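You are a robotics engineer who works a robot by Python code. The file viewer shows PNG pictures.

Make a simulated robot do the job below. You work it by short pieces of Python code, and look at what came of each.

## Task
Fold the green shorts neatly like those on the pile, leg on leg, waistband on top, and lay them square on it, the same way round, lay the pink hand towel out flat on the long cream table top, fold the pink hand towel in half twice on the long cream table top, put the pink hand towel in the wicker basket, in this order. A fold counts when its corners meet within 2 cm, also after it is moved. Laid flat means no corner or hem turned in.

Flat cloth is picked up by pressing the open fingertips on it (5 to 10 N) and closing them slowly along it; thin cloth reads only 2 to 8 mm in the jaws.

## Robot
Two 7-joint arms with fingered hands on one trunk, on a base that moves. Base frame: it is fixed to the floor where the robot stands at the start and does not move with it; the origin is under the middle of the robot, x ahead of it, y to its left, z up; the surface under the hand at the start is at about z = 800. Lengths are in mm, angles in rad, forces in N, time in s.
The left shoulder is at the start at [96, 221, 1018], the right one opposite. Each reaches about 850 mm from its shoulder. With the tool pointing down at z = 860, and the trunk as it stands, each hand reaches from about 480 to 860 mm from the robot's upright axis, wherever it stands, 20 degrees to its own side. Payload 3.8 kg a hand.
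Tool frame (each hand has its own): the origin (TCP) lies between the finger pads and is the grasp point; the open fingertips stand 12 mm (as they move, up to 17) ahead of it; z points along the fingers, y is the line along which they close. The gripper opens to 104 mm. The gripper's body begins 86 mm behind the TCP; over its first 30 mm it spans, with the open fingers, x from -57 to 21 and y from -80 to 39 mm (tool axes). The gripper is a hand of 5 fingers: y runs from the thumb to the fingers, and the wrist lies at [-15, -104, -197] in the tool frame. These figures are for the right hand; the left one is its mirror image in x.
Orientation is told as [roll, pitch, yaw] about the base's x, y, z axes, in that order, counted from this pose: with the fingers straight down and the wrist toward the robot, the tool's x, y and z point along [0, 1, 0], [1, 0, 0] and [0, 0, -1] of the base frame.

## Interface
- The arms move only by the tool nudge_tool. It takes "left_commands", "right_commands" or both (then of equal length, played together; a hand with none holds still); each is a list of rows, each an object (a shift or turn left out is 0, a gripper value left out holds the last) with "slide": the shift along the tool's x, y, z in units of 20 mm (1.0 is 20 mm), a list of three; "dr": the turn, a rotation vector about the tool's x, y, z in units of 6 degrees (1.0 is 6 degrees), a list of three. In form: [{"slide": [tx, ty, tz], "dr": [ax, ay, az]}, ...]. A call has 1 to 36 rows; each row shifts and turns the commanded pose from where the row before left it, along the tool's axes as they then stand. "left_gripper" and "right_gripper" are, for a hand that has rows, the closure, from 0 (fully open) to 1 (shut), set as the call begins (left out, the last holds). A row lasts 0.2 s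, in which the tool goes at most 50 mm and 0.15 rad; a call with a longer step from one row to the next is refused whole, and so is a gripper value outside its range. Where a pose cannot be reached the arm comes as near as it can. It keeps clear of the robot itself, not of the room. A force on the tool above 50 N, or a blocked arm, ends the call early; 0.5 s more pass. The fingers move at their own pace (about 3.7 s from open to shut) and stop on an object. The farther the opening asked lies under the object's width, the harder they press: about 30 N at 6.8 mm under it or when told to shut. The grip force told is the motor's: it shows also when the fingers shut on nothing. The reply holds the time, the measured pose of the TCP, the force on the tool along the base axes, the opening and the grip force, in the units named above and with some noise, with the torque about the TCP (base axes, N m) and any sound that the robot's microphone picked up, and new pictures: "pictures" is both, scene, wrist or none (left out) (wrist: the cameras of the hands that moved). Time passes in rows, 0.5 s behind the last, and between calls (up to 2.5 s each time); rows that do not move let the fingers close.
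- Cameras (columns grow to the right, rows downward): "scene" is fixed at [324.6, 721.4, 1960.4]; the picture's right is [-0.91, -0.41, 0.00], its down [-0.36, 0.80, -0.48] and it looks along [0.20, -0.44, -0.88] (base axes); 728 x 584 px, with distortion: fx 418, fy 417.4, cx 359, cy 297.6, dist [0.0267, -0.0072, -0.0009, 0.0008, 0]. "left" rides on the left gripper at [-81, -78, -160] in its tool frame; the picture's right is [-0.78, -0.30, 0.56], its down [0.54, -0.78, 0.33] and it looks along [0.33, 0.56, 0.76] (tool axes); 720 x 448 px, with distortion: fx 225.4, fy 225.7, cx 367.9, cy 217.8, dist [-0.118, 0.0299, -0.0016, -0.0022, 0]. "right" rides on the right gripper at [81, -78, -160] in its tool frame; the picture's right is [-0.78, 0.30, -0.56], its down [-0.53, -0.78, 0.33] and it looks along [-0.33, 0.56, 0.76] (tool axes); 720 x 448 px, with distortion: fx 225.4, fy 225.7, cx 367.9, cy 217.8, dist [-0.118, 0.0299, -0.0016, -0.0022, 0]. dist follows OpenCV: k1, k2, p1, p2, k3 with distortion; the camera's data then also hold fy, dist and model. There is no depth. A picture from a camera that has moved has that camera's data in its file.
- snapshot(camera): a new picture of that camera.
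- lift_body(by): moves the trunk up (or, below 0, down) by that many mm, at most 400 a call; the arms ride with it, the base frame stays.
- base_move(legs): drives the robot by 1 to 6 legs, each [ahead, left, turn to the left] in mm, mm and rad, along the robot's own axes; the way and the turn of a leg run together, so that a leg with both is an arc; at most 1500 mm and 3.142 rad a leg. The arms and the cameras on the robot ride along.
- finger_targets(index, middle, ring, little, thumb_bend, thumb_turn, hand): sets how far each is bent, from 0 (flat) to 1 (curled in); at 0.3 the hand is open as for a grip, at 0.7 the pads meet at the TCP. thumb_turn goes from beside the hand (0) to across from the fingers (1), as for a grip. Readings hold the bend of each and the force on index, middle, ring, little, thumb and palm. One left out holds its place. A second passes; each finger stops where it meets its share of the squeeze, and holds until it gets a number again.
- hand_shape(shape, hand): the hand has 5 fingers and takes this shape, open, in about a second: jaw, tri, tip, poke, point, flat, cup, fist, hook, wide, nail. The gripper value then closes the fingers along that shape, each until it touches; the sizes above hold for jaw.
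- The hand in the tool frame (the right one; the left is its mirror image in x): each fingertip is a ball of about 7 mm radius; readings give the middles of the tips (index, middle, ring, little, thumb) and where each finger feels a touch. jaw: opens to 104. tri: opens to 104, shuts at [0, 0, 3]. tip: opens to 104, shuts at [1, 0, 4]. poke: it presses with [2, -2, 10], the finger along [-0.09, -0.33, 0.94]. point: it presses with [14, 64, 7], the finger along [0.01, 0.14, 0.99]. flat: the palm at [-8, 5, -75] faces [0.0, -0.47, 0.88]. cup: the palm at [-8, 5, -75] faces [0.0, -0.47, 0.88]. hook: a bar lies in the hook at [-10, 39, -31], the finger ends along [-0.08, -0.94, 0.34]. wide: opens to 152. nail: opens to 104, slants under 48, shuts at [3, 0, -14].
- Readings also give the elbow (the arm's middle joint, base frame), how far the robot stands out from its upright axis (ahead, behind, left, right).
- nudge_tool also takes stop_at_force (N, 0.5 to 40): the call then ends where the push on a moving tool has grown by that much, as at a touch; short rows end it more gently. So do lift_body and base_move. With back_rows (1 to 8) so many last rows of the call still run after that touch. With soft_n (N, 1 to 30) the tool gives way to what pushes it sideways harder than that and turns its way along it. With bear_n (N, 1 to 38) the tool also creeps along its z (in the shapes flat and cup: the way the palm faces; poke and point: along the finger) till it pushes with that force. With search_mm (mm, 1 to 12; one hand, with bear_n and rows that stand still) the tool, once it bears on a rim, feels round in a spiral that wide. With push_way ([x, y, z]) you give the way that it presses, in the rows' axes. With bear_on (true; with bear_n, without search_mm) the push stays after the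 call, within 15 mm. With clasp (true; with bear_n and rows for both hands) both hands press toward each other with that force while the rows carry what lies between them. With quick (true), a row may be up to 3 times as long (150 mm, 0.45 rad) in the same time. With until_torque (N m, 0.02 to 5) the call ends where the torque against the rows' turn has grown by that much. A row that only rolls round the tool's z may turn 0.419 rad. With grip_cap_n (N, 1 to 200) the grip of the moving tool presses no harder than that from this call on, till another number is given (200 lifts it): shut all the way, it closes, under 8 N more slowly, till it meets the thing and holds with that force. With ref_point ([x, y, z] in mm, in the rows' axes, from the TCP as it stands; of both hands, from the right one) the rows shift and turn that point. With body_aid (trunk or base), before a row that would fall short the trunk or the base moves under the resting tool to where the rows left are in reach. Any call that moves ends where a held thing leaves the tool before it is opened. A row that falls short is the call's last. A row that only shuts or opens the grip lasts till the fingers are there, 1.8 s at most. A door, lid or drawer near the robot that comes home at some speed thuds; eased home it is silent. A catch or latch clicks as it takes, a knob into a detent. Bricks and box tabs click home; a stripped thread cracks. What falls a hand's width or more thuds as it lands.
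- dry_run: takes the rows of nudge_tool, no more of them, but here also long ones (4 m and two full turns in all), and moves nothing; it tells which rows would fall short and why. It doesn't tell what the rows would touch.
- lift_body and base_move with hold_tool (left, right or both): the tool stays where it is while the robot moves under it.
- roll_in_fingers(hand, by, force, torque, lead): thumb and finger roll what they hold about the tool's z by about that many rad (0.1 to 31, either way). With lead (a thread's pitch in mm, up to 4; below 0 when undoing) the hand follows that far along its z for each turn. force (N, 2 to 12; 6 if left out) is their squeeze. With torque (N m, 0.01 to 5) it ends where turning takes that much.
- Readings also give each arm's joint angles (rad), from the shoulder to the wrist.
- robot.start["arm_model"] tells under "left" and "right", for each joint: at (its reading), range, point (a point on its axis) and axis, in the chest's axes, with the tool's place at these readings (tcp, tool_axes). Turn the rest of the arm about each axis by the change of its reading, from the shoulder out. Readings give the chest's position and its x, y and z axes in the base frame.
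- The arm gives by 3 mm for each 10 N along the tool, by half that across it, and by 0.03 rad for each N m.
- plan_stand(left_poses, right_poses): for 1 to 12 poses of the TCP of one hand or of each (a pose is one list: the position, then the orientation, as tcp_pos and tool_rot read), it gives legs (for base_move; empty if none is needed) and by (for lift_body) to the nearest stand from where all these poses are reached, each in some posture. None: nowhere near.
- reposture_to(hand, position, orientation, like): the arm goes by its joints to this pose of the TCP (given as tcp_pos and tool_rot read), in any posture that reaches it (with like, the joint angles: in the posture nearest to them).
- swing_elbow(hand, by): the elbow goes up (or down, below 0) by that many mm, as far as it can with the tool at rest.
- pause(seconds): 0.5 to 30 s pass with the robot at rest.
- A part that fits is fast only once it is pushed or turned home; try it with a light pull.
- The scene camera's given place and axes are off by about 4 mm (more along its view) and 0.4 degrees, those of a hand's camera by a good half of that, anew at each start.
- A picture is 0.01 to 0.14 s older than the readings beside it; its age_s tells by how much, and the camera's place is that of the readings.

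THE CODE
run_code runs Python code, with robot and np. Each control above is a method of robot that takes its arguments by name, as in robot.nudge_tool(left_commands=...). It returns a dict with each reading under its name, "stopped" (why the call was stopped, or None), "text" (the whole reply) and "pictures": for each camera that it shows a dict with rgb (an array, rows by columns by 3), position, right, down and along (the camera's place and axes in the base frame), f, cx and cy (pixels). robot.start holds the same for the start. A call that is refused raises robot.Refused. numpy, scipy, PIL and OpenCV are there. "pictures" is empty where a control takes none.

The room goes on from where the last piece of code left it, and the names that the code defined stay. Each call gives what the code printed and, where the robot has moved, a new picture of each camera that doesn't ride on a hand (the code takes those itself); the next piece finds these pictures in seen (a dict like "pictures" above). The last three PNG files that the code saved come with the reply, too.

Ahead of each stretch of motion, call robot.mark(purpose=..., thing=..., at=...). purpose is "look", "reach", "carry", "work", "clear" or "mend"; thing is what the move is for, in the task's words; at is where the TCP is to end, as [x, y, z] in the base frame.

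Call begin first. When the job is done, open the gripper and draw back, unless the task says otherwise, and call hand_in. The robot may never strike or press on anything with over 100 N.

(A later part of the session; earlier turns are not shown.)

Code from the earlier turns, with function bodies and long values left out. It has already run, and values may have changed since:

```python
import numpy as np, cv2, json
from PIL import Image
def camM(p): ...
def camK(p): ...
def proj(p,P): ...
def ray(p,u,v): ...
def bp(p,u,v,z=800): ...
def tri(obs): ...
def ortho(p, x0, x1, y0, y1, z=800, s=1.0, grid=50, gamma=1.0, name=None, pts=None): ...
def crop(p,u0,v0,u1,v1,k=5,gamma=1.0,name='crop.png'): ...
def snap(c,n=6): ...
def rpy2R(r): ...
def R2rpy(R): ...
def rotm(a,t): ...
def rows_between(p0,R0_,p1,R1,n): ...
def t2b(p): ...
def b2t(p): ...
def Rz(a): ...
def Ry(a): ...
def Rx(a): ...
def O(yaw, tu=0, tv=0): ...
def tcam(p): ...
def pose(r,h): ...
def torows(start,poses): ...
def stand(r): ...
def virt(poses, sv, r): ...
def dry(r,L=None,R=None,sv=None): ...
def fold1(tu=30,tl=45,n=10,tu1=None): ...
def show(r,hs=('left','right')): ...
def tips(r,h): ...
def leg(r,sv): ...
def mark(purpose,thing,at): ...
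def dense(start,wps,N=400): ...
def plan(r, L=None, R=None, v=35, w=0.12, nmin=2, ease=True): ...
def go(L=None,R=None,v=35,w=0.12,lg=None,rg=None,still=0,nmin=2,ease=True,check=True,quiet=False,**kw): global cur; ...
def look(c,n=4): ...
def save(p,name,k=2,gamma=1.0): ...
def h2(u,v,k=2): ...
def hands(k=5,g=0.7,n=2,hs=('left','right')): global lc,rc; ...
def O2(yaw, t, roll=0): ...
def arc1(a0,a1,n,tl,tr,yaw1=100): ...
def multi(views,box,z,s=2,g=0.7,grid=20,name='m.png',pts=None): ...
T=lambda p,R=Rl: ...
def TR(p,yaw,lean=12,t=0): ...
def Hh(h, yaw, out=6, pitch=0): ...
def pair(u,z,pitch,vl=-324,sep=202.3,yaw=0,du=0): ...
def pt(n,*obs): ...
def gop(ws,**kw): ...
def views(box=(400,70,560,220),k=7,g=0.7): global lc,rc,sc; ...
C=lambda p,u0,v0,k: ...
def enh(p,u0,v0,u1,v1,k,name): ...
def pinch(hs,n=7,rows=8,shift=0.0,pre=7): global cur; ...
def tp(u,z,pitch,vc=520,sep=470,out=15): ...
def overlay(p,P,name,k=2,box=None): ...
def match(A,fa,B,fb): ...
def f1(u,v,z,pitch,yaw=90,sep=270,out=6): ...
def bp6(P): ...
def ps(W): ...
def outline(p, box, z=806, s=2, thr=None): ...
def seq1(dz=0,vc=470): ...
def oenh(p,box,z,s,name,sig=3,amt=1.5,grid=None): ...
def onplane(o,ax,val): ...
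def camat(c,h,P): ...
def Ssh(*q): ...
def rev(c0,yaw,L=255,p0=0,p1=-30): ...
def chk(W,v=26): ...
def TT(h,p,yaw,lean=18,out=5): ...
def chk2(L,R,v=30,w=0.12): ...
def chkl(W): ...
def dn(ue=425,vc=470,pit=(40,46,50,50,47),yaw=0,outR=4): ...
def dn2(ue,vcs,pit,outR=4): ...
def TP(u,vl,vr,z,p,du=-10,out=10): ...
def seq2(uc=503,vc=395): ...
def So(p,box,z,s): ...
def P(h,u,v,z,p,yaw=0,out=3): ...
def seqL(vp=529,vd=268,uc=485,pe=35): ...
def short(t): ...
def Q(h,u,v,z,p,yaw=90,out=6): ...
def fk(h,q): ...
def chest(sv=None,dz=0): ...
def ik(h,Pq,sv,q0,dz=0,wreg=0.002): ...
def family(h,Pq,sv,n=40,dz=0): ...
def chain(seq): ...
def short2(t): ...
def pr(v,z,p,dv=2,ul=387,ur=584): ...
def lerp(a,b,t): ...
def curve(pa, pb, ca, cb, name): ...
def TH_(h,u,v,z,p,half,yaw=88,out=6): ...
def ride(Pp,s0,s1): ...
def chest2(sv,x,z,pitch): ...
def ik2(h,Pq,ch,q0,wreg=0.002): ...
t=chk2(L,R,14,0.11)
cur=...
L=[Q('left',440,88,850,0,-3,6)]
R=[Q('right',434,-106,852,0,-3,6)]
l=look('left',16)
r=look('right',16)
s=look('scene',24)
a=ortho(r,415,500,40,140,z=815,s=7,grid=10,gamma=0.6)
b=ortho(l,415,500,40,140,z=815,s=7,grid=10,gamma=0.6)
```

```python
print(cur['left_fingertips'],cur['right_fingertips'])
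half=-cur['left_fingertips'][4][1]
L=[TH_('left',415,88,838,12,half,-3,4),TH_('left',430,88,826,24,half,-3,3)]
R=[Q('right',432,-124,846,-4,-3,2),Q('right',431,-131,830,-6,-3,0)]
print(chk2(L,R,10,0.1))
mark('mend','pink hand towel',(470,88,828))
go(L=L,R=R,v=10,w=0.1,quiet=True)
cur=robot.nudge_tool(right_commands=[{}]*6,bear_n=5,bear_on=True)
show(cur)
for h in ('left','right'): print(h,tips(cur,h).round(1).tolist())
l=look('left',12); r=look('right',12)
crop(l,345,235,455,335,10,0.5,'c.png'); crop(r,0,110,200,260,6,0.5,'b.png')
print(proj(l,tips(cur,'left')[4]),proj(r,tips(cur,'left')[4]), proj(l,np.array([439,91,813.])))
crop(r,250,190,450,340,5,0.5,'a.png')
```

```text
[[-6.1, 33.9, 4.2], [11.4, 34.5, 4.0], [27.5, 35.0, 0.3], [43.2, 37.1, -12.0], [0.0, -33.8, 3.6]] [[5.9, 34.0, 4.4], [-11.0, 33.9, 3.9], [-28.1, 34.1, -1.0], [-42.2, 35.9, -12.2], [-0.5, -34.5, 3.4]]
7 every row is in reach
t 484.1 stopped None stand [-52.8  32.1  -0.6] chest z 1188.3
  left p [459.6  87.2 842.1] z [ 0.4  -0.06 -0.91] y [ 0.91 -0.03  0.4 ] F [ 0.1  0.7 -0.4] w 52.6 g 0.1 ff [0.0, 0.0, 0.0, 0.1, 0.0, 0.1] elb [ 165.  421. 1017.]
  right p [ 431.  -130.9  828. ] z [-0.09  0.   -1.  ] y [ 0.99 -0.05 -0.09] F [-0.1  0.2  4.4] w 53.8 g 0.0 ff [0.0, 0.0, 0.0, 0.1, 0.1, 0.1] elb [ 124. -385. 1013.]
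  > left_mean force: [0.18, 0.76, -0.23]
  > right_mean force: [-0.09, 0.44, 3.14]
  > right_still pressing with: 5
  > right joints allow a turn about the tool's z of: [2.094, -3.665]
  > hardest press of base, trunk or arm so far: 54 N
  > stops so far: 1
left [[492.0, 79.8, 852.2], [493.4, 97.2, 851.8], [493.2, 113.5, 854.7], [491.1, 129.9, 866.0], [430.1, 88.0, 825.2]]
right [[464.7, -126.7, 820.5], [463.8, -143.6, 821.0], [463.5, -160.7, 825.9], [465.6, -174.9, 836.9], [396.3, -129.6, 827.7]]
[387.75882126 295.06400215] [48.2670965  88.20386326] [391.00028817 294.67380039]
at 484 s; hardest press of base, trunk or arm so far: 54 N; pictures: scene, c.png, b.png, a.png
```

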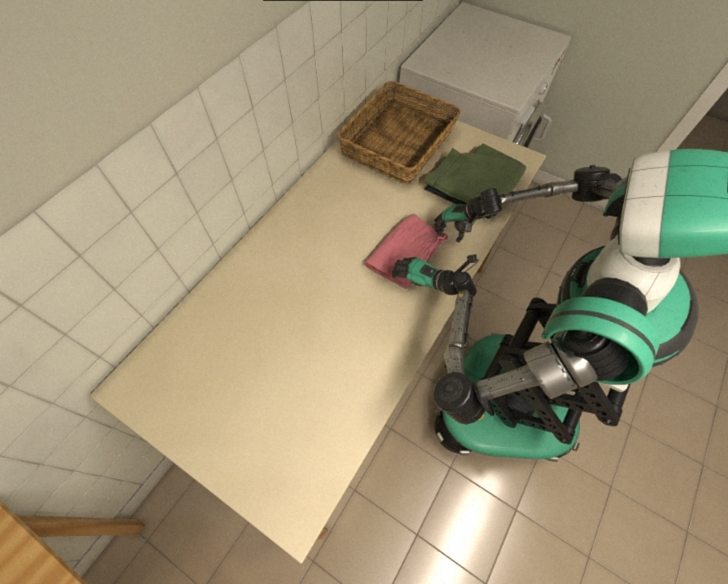

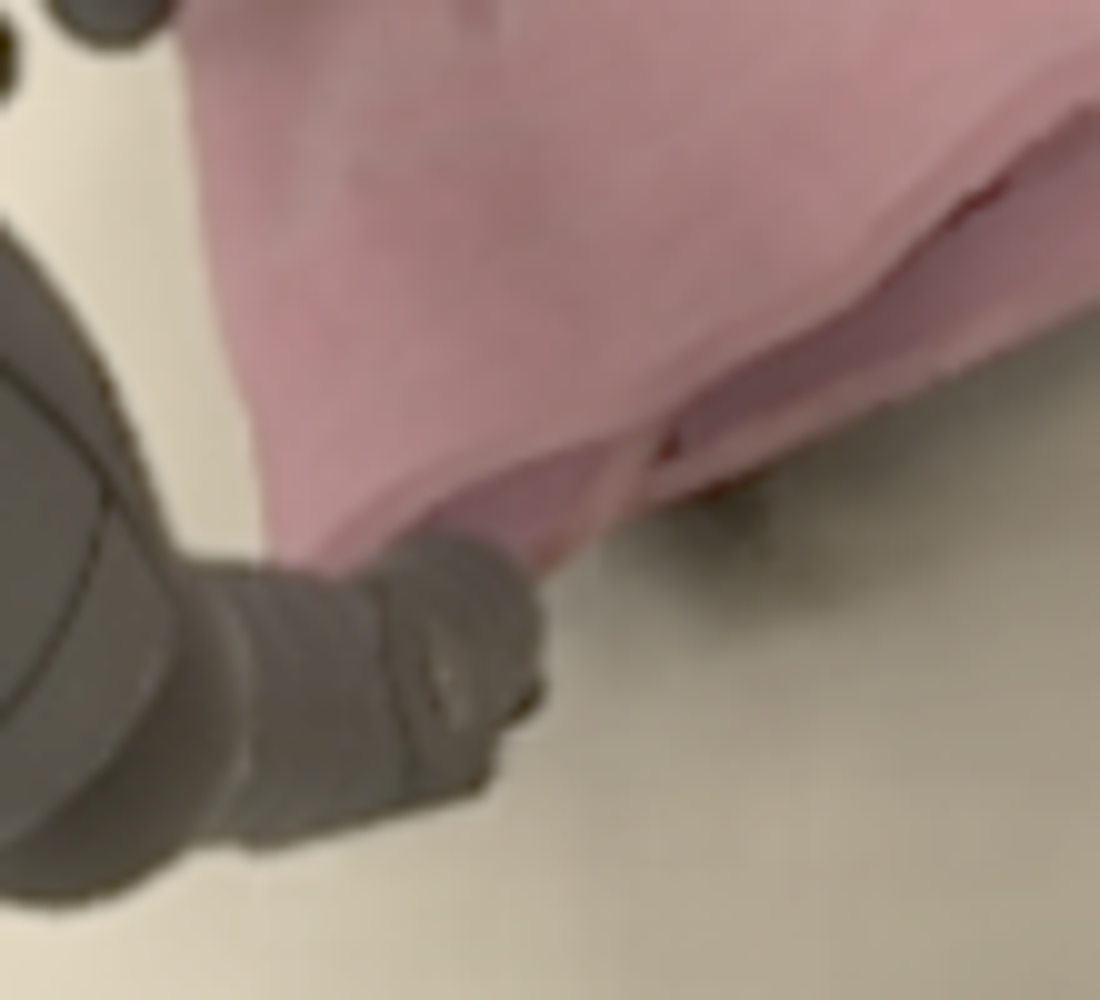

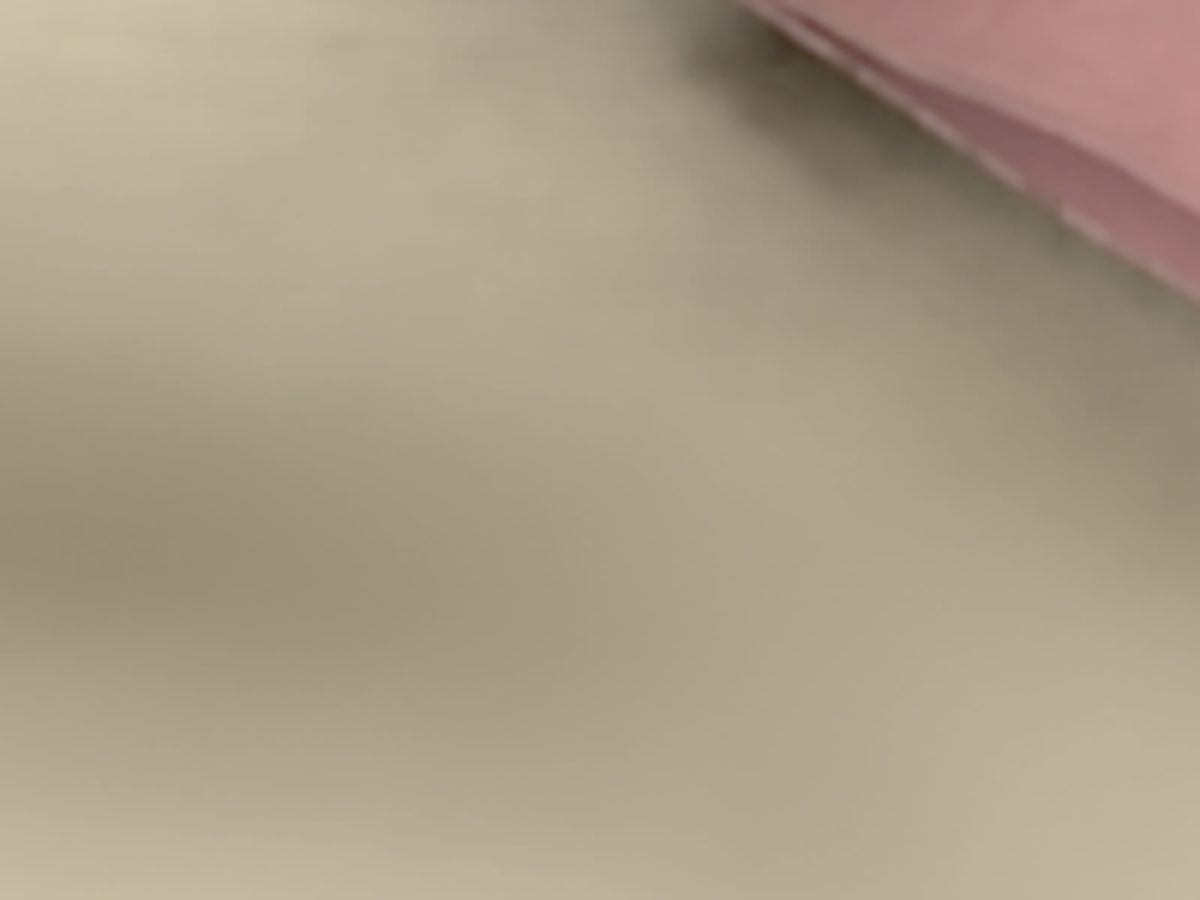

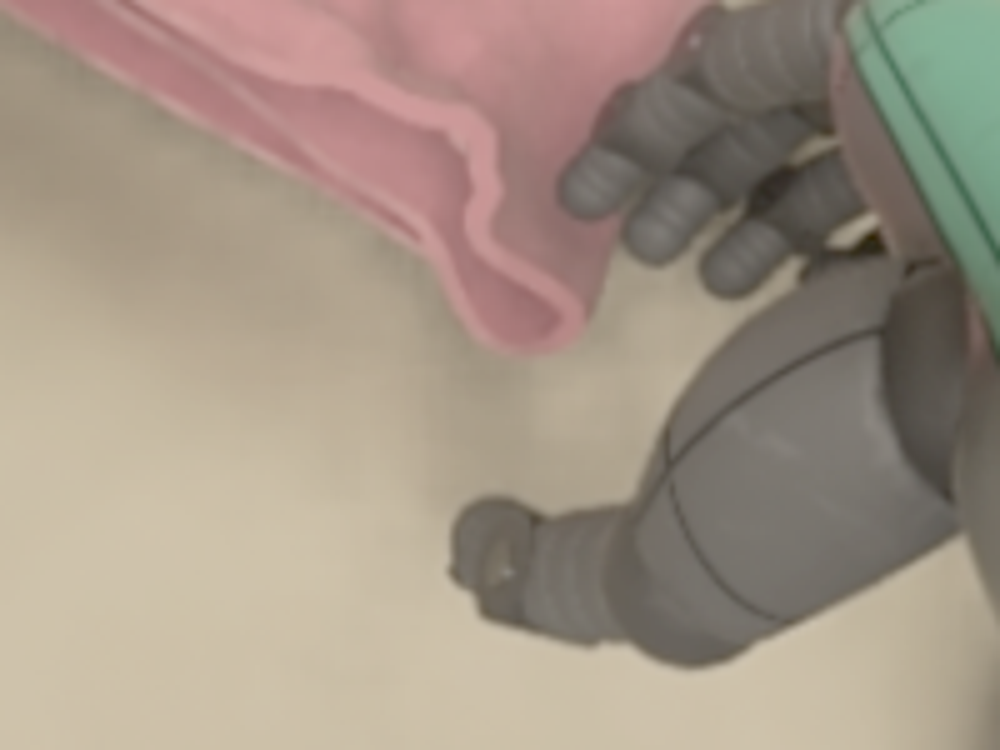

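```python
Lp=TH_('left',439.5,90,818,24,half,-3,3)
go(L=[Lp],v=5,quiet=True)
cur=robot.nudge_tool(left_commands=[{}]*5,bear_n=2.5)
show(cur); print(tips(cur,'left')[4].round(1))
l=look('left',12); r=look('right',12)
crop(l,345,235,455,335,10,0.5,'c.png'); crop(r,0,30,160,150,7,0.5,'b.png')
```

```text
t 487.1 stopped None stand [-52.8  32.1  -0.6] chest z 1188.3
  left p [471.3  88.5 829.9] z [ 0.41 -0.07 -0.91] y [ 0.91 -0.03  0.41] F [ 0.   0.5 -0.1] w 53.0 g 0.1 ff [0.1, 0.0, 0.1, 0.1, 0.0, 0.0] elb [ 164.  418. 1013.]
  right p [ 430.9 -131.1  827.6] z [-0.09  0.   -1.  ] y [ 0.99 -0.05 -0.09] F [-0.3 -0.2  5. ] w 53.8 g 0.1 ff [0.1, 0.0, 0.2, 0.1, 0.0, 0.0] elb [ 123. -385. 1012.]
  > left_mean force: [0.19, 0.56, -0.23]
  > right_mean force: [-0.16, -0.17, 5.2]
  > right_still pressing with: 5
  > left joints allow a turn about the tool's z of: [1.571, -1.92]
  > hardest press of base, trunk or arm so far: 54 N
  > stops so far: 1
[442.   89.2 812.8]
at 487 s; hardest press of base, trunk or arm so far: 54 N; pictures: scene, c.png, b.png
```

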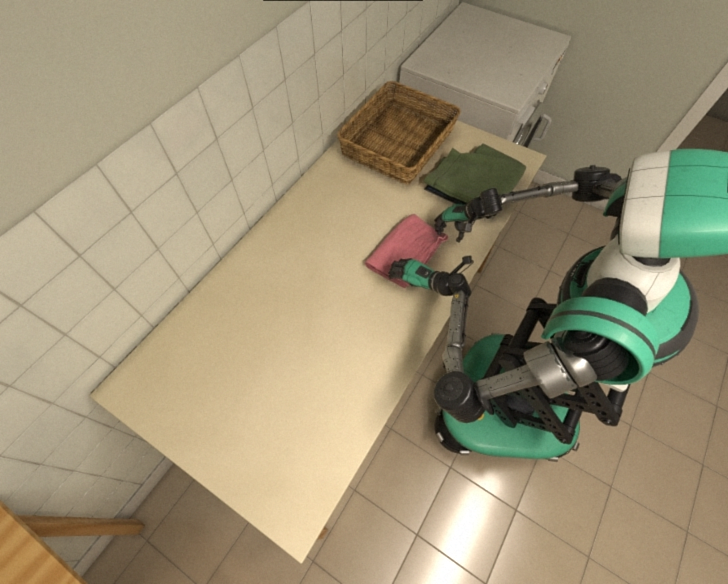

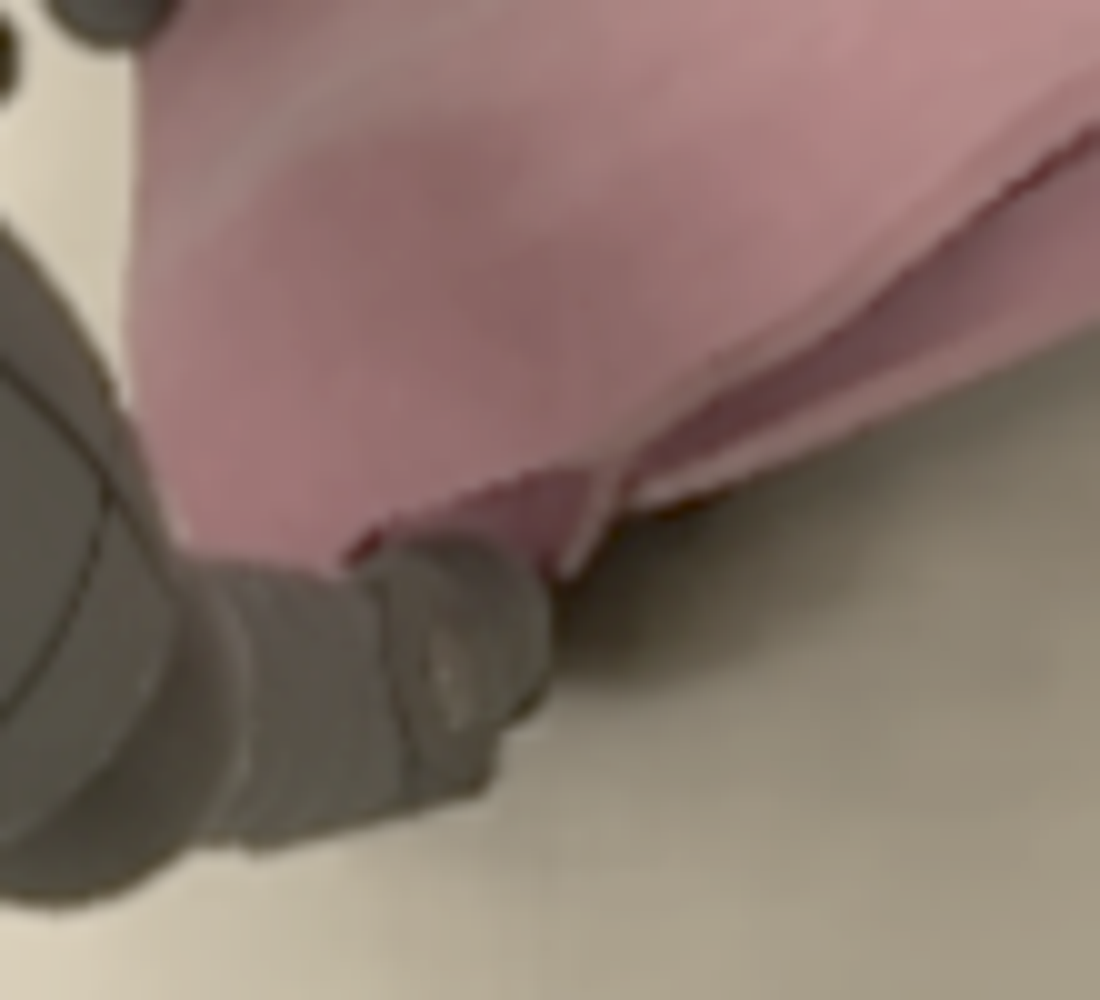

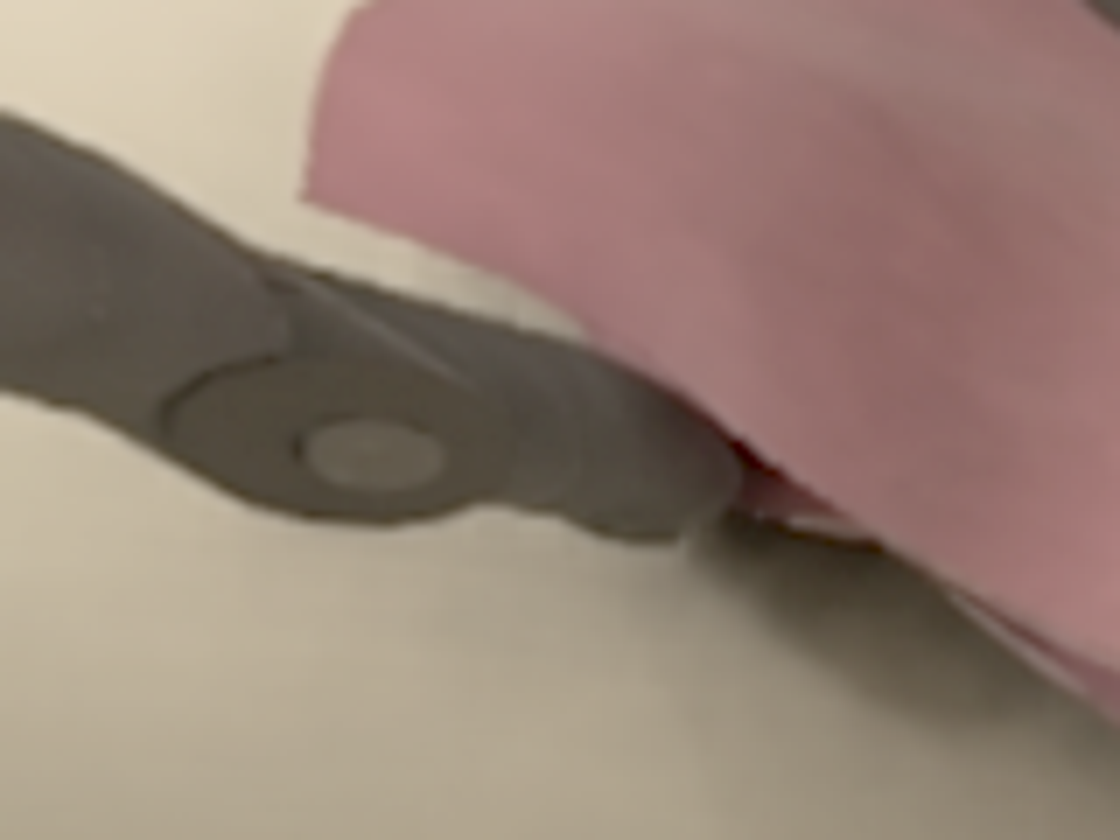

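```python
p,Rm=pose(cur,'left')
dn=[float(x) for x in Rm.T@np.array([0,0,-1.])]
cur=robot.nudge_tool(left_commands=[{}]*5,bear_n=3,push_way=dn)
print(tips(cur,'left')[4].round(1),b2t(cur['left_ft_force']).round(1),cur['left_finger forces'])
st=[float(x) for x in Rm.T@np.array([-0.2,3.0,0])/20]
cur=robot.nudge_tool(left_commands=[dict(slide=st)]*6+[{}],bear_n=3,push_way=dn)
show(cur); print(tips(cur,'left')[4].round(1))
l=look('left',12); r=look('right',12)
crop(l,345,225,485,335,8,0.5,'c.png'); crop(r,0,20,160,150,7,0.5,'b.png')
```

```text
[440.9  89.2 809.4] [-0.1  1.6  2.5] [0.0, 0.1, 0.0, 0.0, 2.0, 0.0]
t 490.5 stopped None stand [-52.8  32.2  -0.6] chest z 1188.3
  left p [469.5 106.3 826.7] z [ 0.4  -0.07 -0.91] y [ 0.91 -0.03  0.41] F [0.4 0.1 2.4] w 54.2 g 0.1 ff [0.1, 0.0, 0.0, 0.0, 2.6, 0.0] elb [ 155.  431. 1017.]
  right p [ 430.8 -130.5  827.7] z [-0.09  0.   -1.  ] y [ 0.99 -0.05 -0.09] F [-0.1  0.5  5. ] w 53.8 g 0.0 ff [0.0, 0.0, 0.0, 0.1, 0.1, 0.0] elb [ 124. -385. 1012.]
  > left_touch: [-, -, -, -, [-2.3, -39.9, 11.5]]
  > right_still pressing with: 5
  > left joints allow a turn about the tool's z of: [1.396, -2.094]
  > hardest press of base, trunk or arm so far: 54 N
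  > stops so far: 1
[437.9 108.3 809.3]
at 490 s; hardest press of base, trunk or arm so far: 54 N; pictures: scene, c.png, b.png
```

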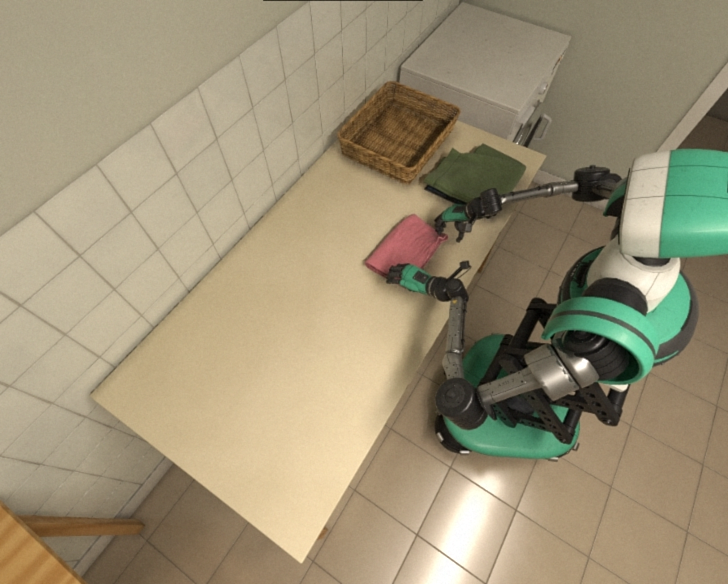

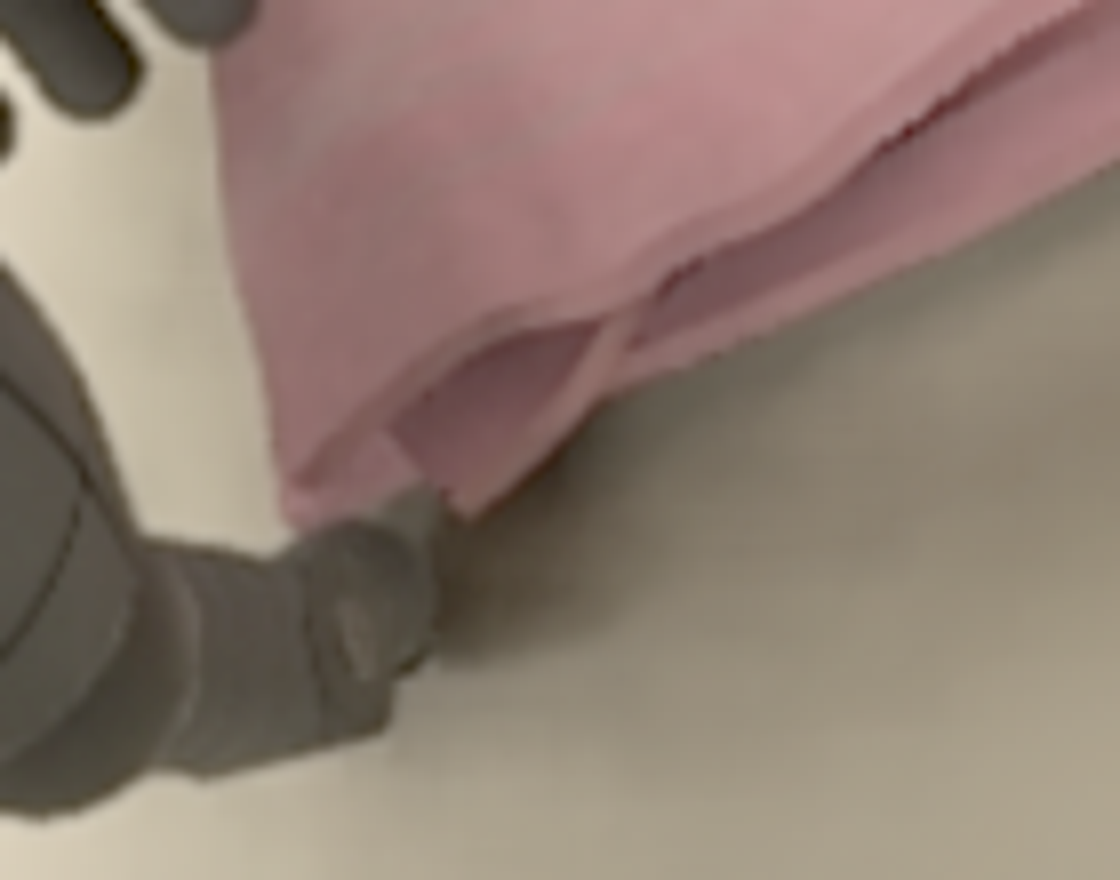

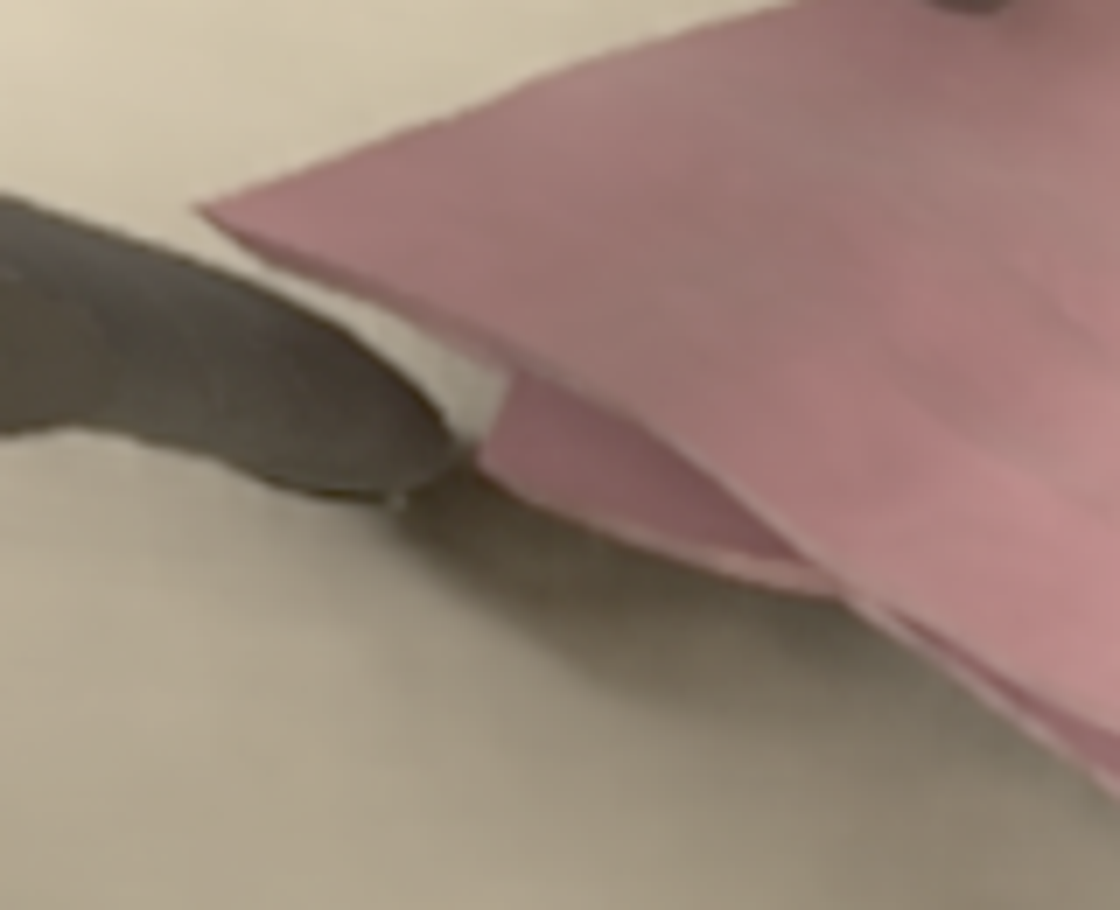

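```python
import inspect
show(cur)
```

```text
t 490.5 stopped None stand [-52.8  32.2  -0.6] chest z 1188.3
  left p [469.5 106.3 826.7] z [ 0.4  -0.07 -0.91] y [ 0.91 -0.03  0.41] F [0.4 0.1 2.4] w 54.2 g 0.1 ff [0.1, 0.0, 0.0, 0.0, 2.6, 0.0] elb [ 155.  431. 1017.]
  right p [ 430.8 -130.5  827.7] z [-0.09  0.   -1.  ] y [ 0.99 -0.05 -0.09] F [-0.1  0.5  5. ] w 53.8 g 0.0 ff [0.0, 0.0, 0.0, 0.1, 0.1, 0.0] elb [ 124. -385. 1012.]
  > left_touch: [-, -, -, -, [-2.3, -39.9, 11.5]]
  > right_still pressing with: 5
  > left joints allow a turn about the tool's z of: [1.396, -2.094]
  > hardest press of base, trunk or arm so far: 54 N
  > stops so far: 1
at 490 s; hardest press of base, trunk or arm so far: 54 N; pictures: none, as the robot has not moved
```

```python
pl_=look('left',6); pr_=look('right',6); psn=look('scene',8)
Image.fromarray(pl_['rgb']).resize((1440,896),Image.BICUBIC).save('l.png')
Image.fromarray(pr_['rgb']).resize((1440,896),Image.BICUBIC).save('r.png')
oenh(psn,(330,700,-260,240),815,2.4,'s.png',grid=50)
print(proj(pl_,[[440,100,812]]), pl_['position'], pr_['position'])
```

```text
[[393.79036173 290.03157411]] [328.72015344  41.07201872 943.7       ] [370.38261466 -47.21365013 993.        ]
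at 490 s; hardest press of base, trunk or arm so far: 54 N; pictures: l.png, r.png, s.png
```

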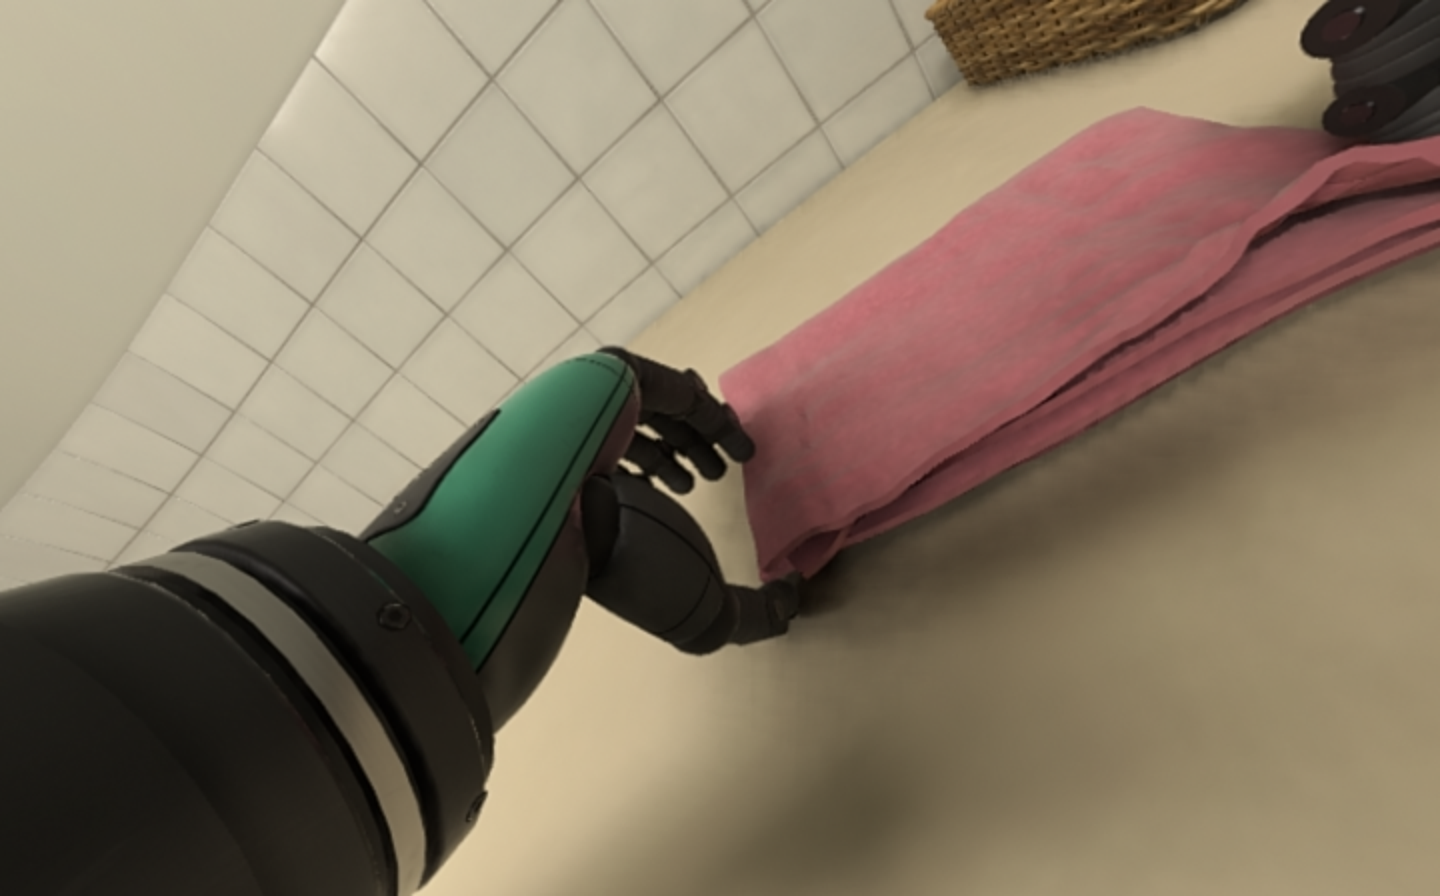

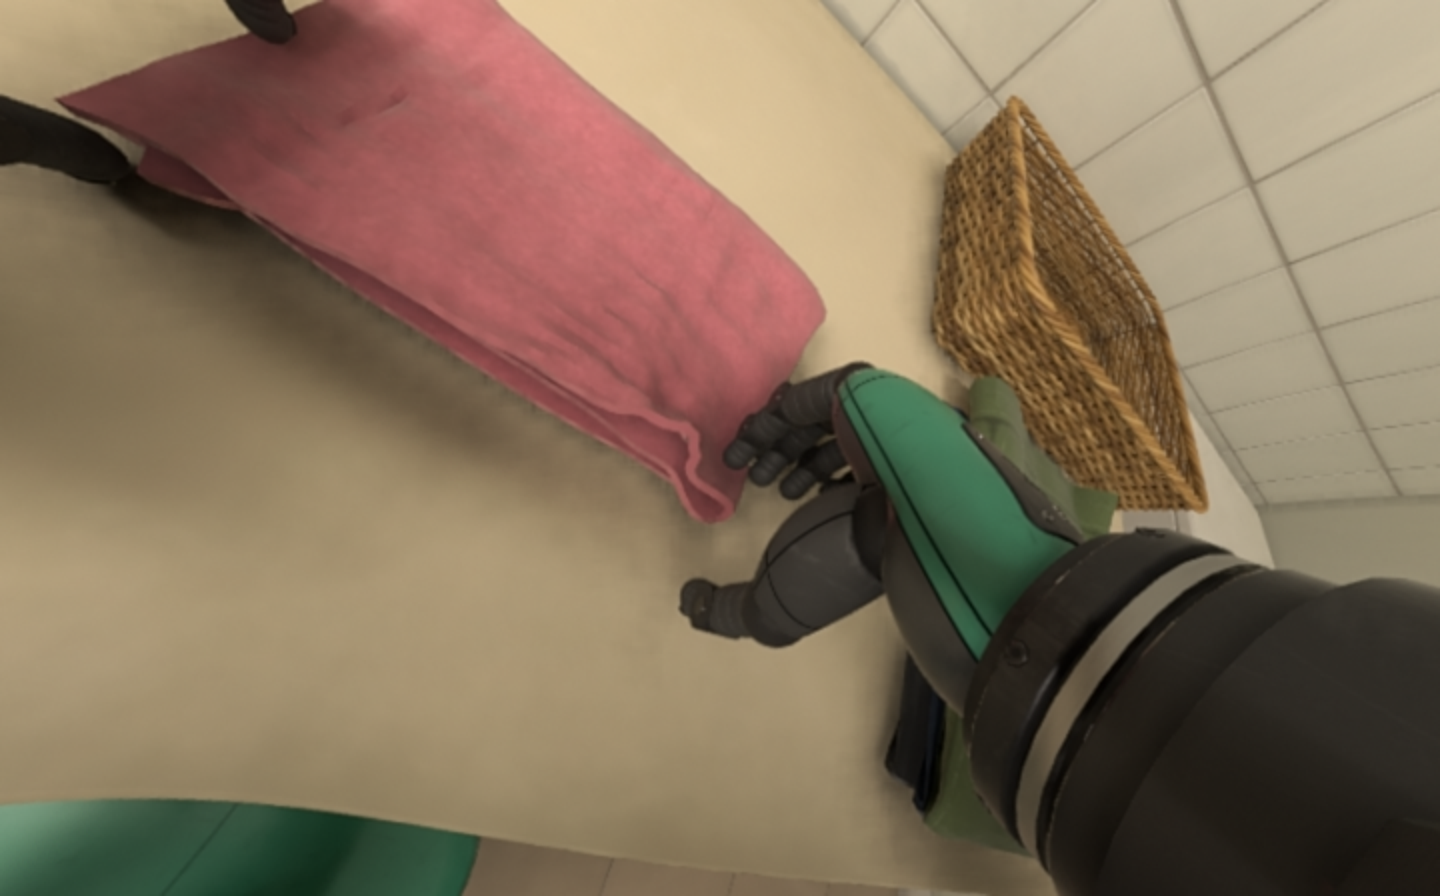

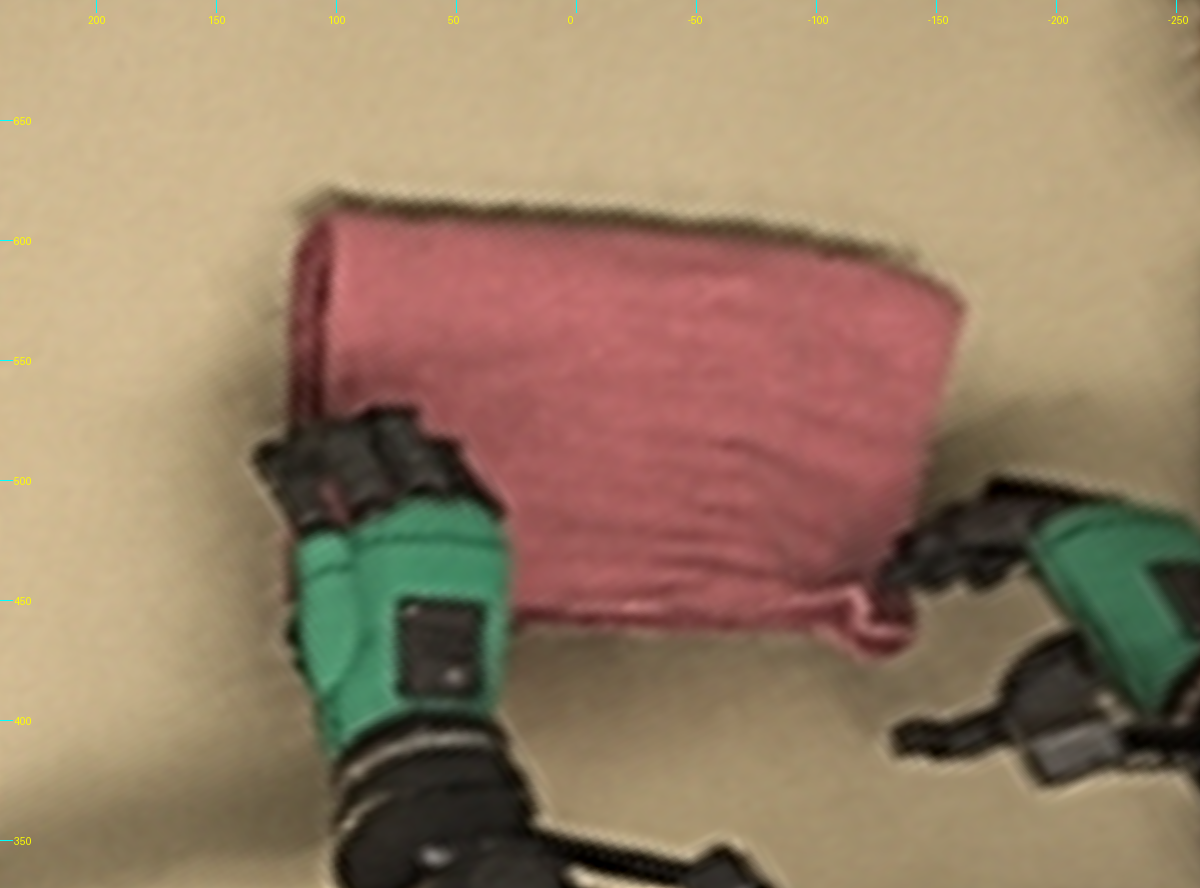

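```python
crop(pl_,360,230,480,320,k=10,gamma=0.6,name='a.png')
crop(pr_,10,20,170,140,k=8,gamma=0.7,name='b.png')
```

```text
at 490 s; hardest press of base, trunk or arm so far: 54 N; pictures: a.png, b.png
```

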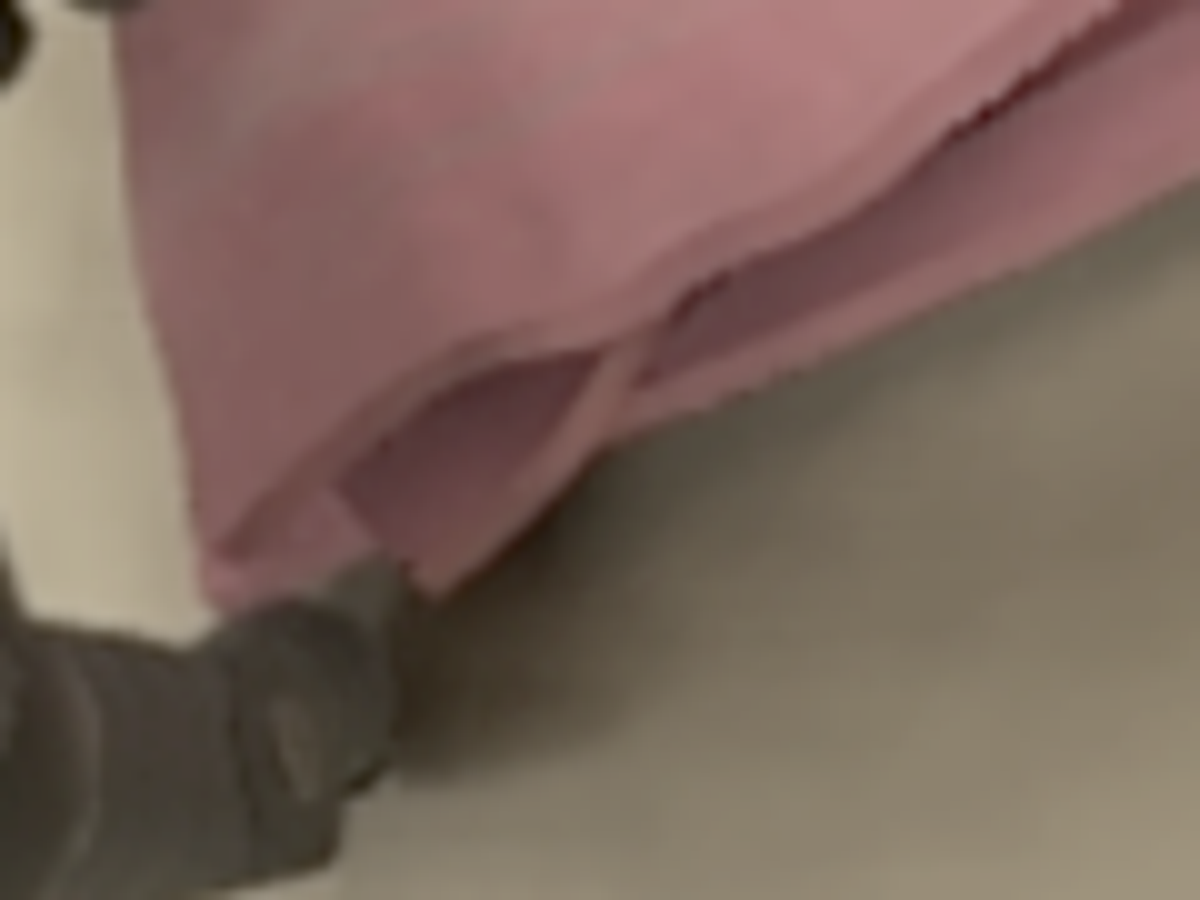

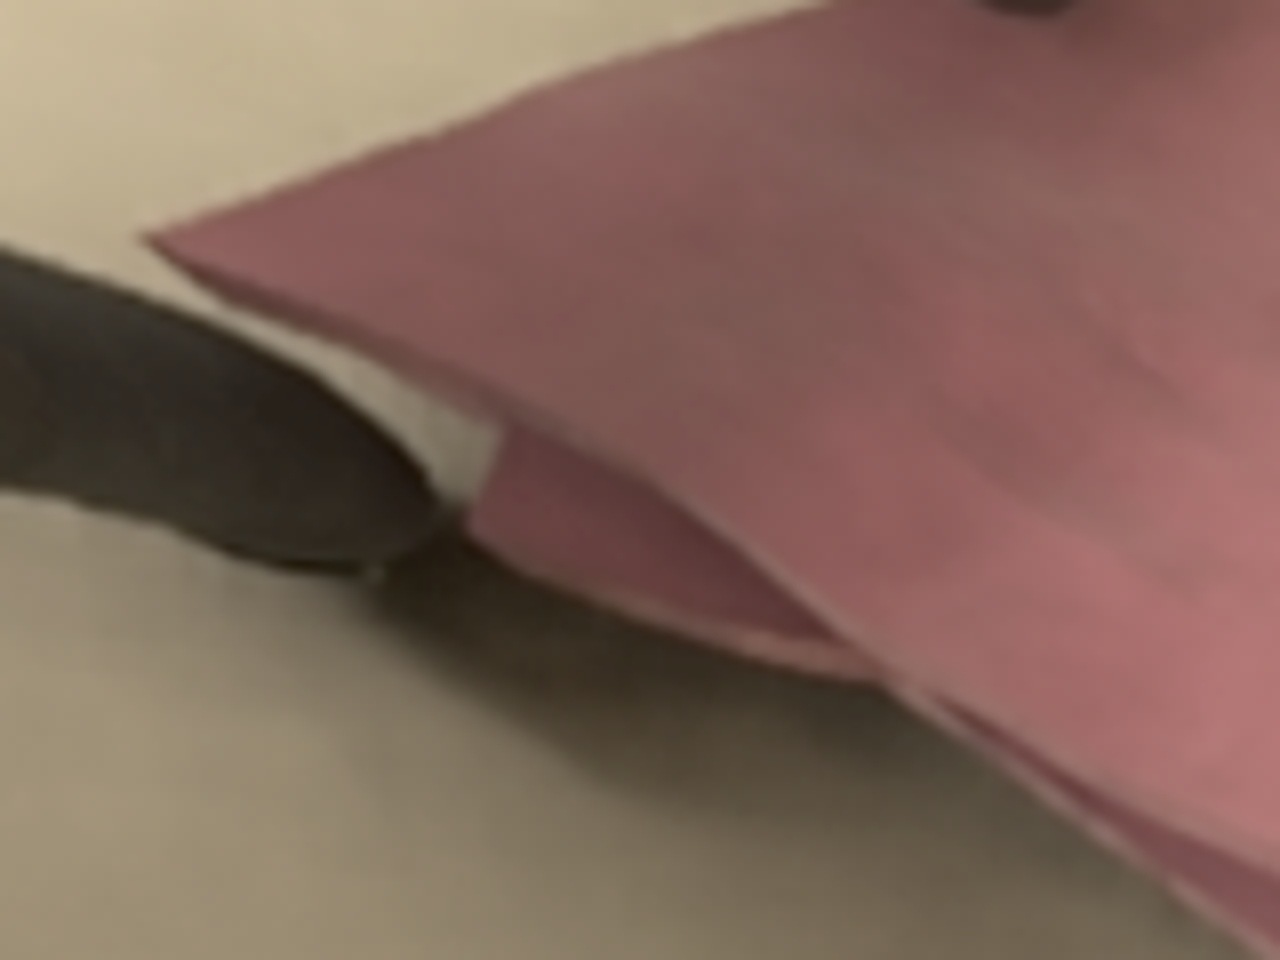

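```python
a=C(pl_,360,230,10); b=C(pr_,10,20,8)
pt('C',a(438,598),b(465,527)); pt('D',a(205,552),b(140,238))
for z in (805,808,811,814): print(z,'C',onplane(a(438,598),2,z),onplane(b(465,527),2,z))
for z in (816,820,824,828): print(z,'D',onplane(a(205,552),2,z),onplane(b(140,238),2,z))
for z in (803,808,812): print(z,'B',onplane(a(205,595),2,z))
print(tips(cur,'left').round(1))
th=tips(cur,'left')[4]
print((proj(pl_,[th])-[360,230])*10,(proj(pr_,[th])-[10,20])*8)
```

```text
C [440.1  94.8 811. ] [2.8 2.8]
D [446.3 108.5 819. ] [1.1 1.1]
805 C [442.   94.9 805. ] [444.7 102.6 805. ]
808 C [439.5  93.7 808. ] [443.5 100.2 808. ]
811 C [437.1  92.6 811. ] [442.3  97.8 811. ]
814 C [434.6  91.4 814. ] [441.1  95.4 814. ]
816 D [448. 109. 816.] [448.5 112.5 816. ]
820 D [444.2 106.9 820. ] [446.7 108.9 820. ]
824 D [440.5 104.8 824. ] [444.9 105.3 824. ]
828 D [436.7 102.7 828. ] [443.2 101.7 828. ]
803 B [455.7 116.7 803. ]
808 B [451.1 114.  808. ]
812 B [447.5 111.8 812. ]
[[501.9  99.1 837. ]
 [503.3 116.5 836.5]
 [503.1 132.8 839.1]
 [500.9 149.3 850.3]
 [437.9 108.3 809.3]]
[[271.28643979 684.18178104]] [[165.78008206 440.84692046]]
at 490 s; hardest press of base, trunk or arm so far: 54 N; pictures: none, as the robot has not moved
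```

```python
def curve3(oa,ob):
    # oa: list of obs in cam A ; ob: polyline obs in cam B
    out=[]
    B=np.array([[o[1],o[2]] for o in ob]); t=np.linspace(0,len(B)-1,200)
    Bi=np.stack([np.interp(t,np.arange(len(B)),B[:,k]) for k in (0,1)],1)
    for o in oa:
        best=None
        for q in Bi:
            X,r=tri([o,(ob[0][0],q[0],q[1])])
            if best is None or r[0]<best[1]: best=(X,r[0])
        out.append(np.r_[best[0],best[1]])
    return np.array(out).round(1)
Da=[a(215,555),a(270,510),a(330,465),a(400,405),a(480,360),a(560,345),a(640,315),a(720,255),a(850,205),a(960,120)]
Db=[b(140,238),b(230,295),b(370,345),b(510,415),b(650,480),b(760,570),b(880,670),b(1000,730),b(1280,870)]
Ca=[a(438,598),a(490,550),a(550,500),a(600,440),a(640,360)]
Cb=[b(465,527),b(530,575),b(640,620),b(760,660),b(880,680),b(1000,760),b(1280,960)]
print(curve3(Da,Db)); print(curve3(Ca,Cb))
for o in Da: print('D',onplane(o,2,822),onplane(o,0,446))
for o in Ca: print('C',onplane(o,2,812),onplane(o,0,440))
for o in [a(330,485),a(370,540)]: print('Chem',onplane(o,2,813))
for o in [a(620,440),a(760,385),a(1000,275),a(1200,180)]: print('AB',onplane(o,2,804))
```

```text
[[450.2 109.9 812.8   0. ]
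 [451.5 104.1 812.9   0. ]
 [452.   97.7 813.6   0. ]
 [450.2  89.  817.7   0. ]
 [447.2  80.6 820.8   0. ]
 [446.1  74.8 819.    0. ]
 [446.9  68.7 816.8   0. ]
 [446.5  61.1 818.8   0.1]
 [451.2  51.5 811.2   0.1]
 [447.2  41.8 818.8   1. ]]
[[447.8  97.6 798.    0. ]
 [449.6  92.  798.    0. ]
 [455.6  87.3 792.8   0. ]
 [452.   79.2 800.8   0. ]
 [447.   71.  812.4   0. ]]
D [441.6 105.  822. ] [446.  107.5 817.2]
D [443.   99.7 822. ] [446.  101.3 818.8]
D [444.  94. 822.] [446.   94.9 819.9]
D [446.   87.3 822. ] [446.   87.3 822. ]
D [446.   80.2 822. ] [446.   80.2 822. ]
D [443.4  74.  822. ] [446.   74.7 819.2]
D [442.1  67.6 822. ] [446.   68.5 817.8]
D [443.3  60.5 822. ] [446.   61.  819.2]
D [441.3  50.7 822. ] [446.   51.1 817. ]
D [443.1  41.2 822. ] [446.   41.2 818.9]
C [436.3  92.2 812. ] [440.   93.9 807.4]
C [438.   87.1 812. ] [440.   88.  809.6]
C [439.5  81.4 812. ] [440.   81.6 811.4]
C [442.3  76.2 812. ] [440.   75.5 814.7]
C [447.4  71.1 812. ] [440.   69.2 820.2]
Chem [450.7  98.4 813. ]
Chem [443.6  96.1 813. ]
AB [448.2  76.8 804. ]
AB [446.3  64.8 804. ]
AB [444.4  44.7 804. ]
AB [442.9  28.8 804. ]
at 490 s; hardest press of base, trunk or arm so far: 54 N; pictures: none, as the robot has not moved
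```

```python
p0,R0=pose(cur,'left'); off=p0-tips(cur,'left')[4]
T=lambda u,v,z:(np.array([u,v,z],float)+off,R0)
mark('mend','pink hand towel',T(452,88,821)[0])
go(L=[T(430,105,814),T(428,93,822),T(434,88,821),T(452,88,820.5)],v=7,still=2)
print(tips(cur,'left')[4].round(1))
pl2=look('left',6); pr2=look('right',6)
crop(pl2,340,220,480,325,k=8,gamma=0.6,name='a.png'); crop(pr2,10,20,170,140,k=8,gamma=0.7,name='b.png')
```

```text
t 493.4 stopped None stand [-52.8  32.1  -0.6] chest z 1188.9
  left p [483.1  86.2 843.3] z [ 0.41 -0.08 -0.91] y [ 0.91 -0.03  0.41] F [ 0.4  0.3 -0.5] w 54.2 g 0.0 ff [0.0, 0.0, 0.0, 0.0, 0.0, 0.0] elb [ 210.  385. 1038.]
  > left_mean force: [0.4, 0.32, -0.23]
  > right_mean force: [-0.56, -0.02, 5.03]
  > right_still pressing with: 5
  > left joints allow a turn about the tool's z of: [2.618, -2.269]
  > hardest press of base, trunk or arm so far: 54 N
  > stops so far: 1
[451.5  86.6 825.8]
at 493 s; hardest press of base, trunk or arm so far: 54 N; pictures: scene, a.png, b.png
```

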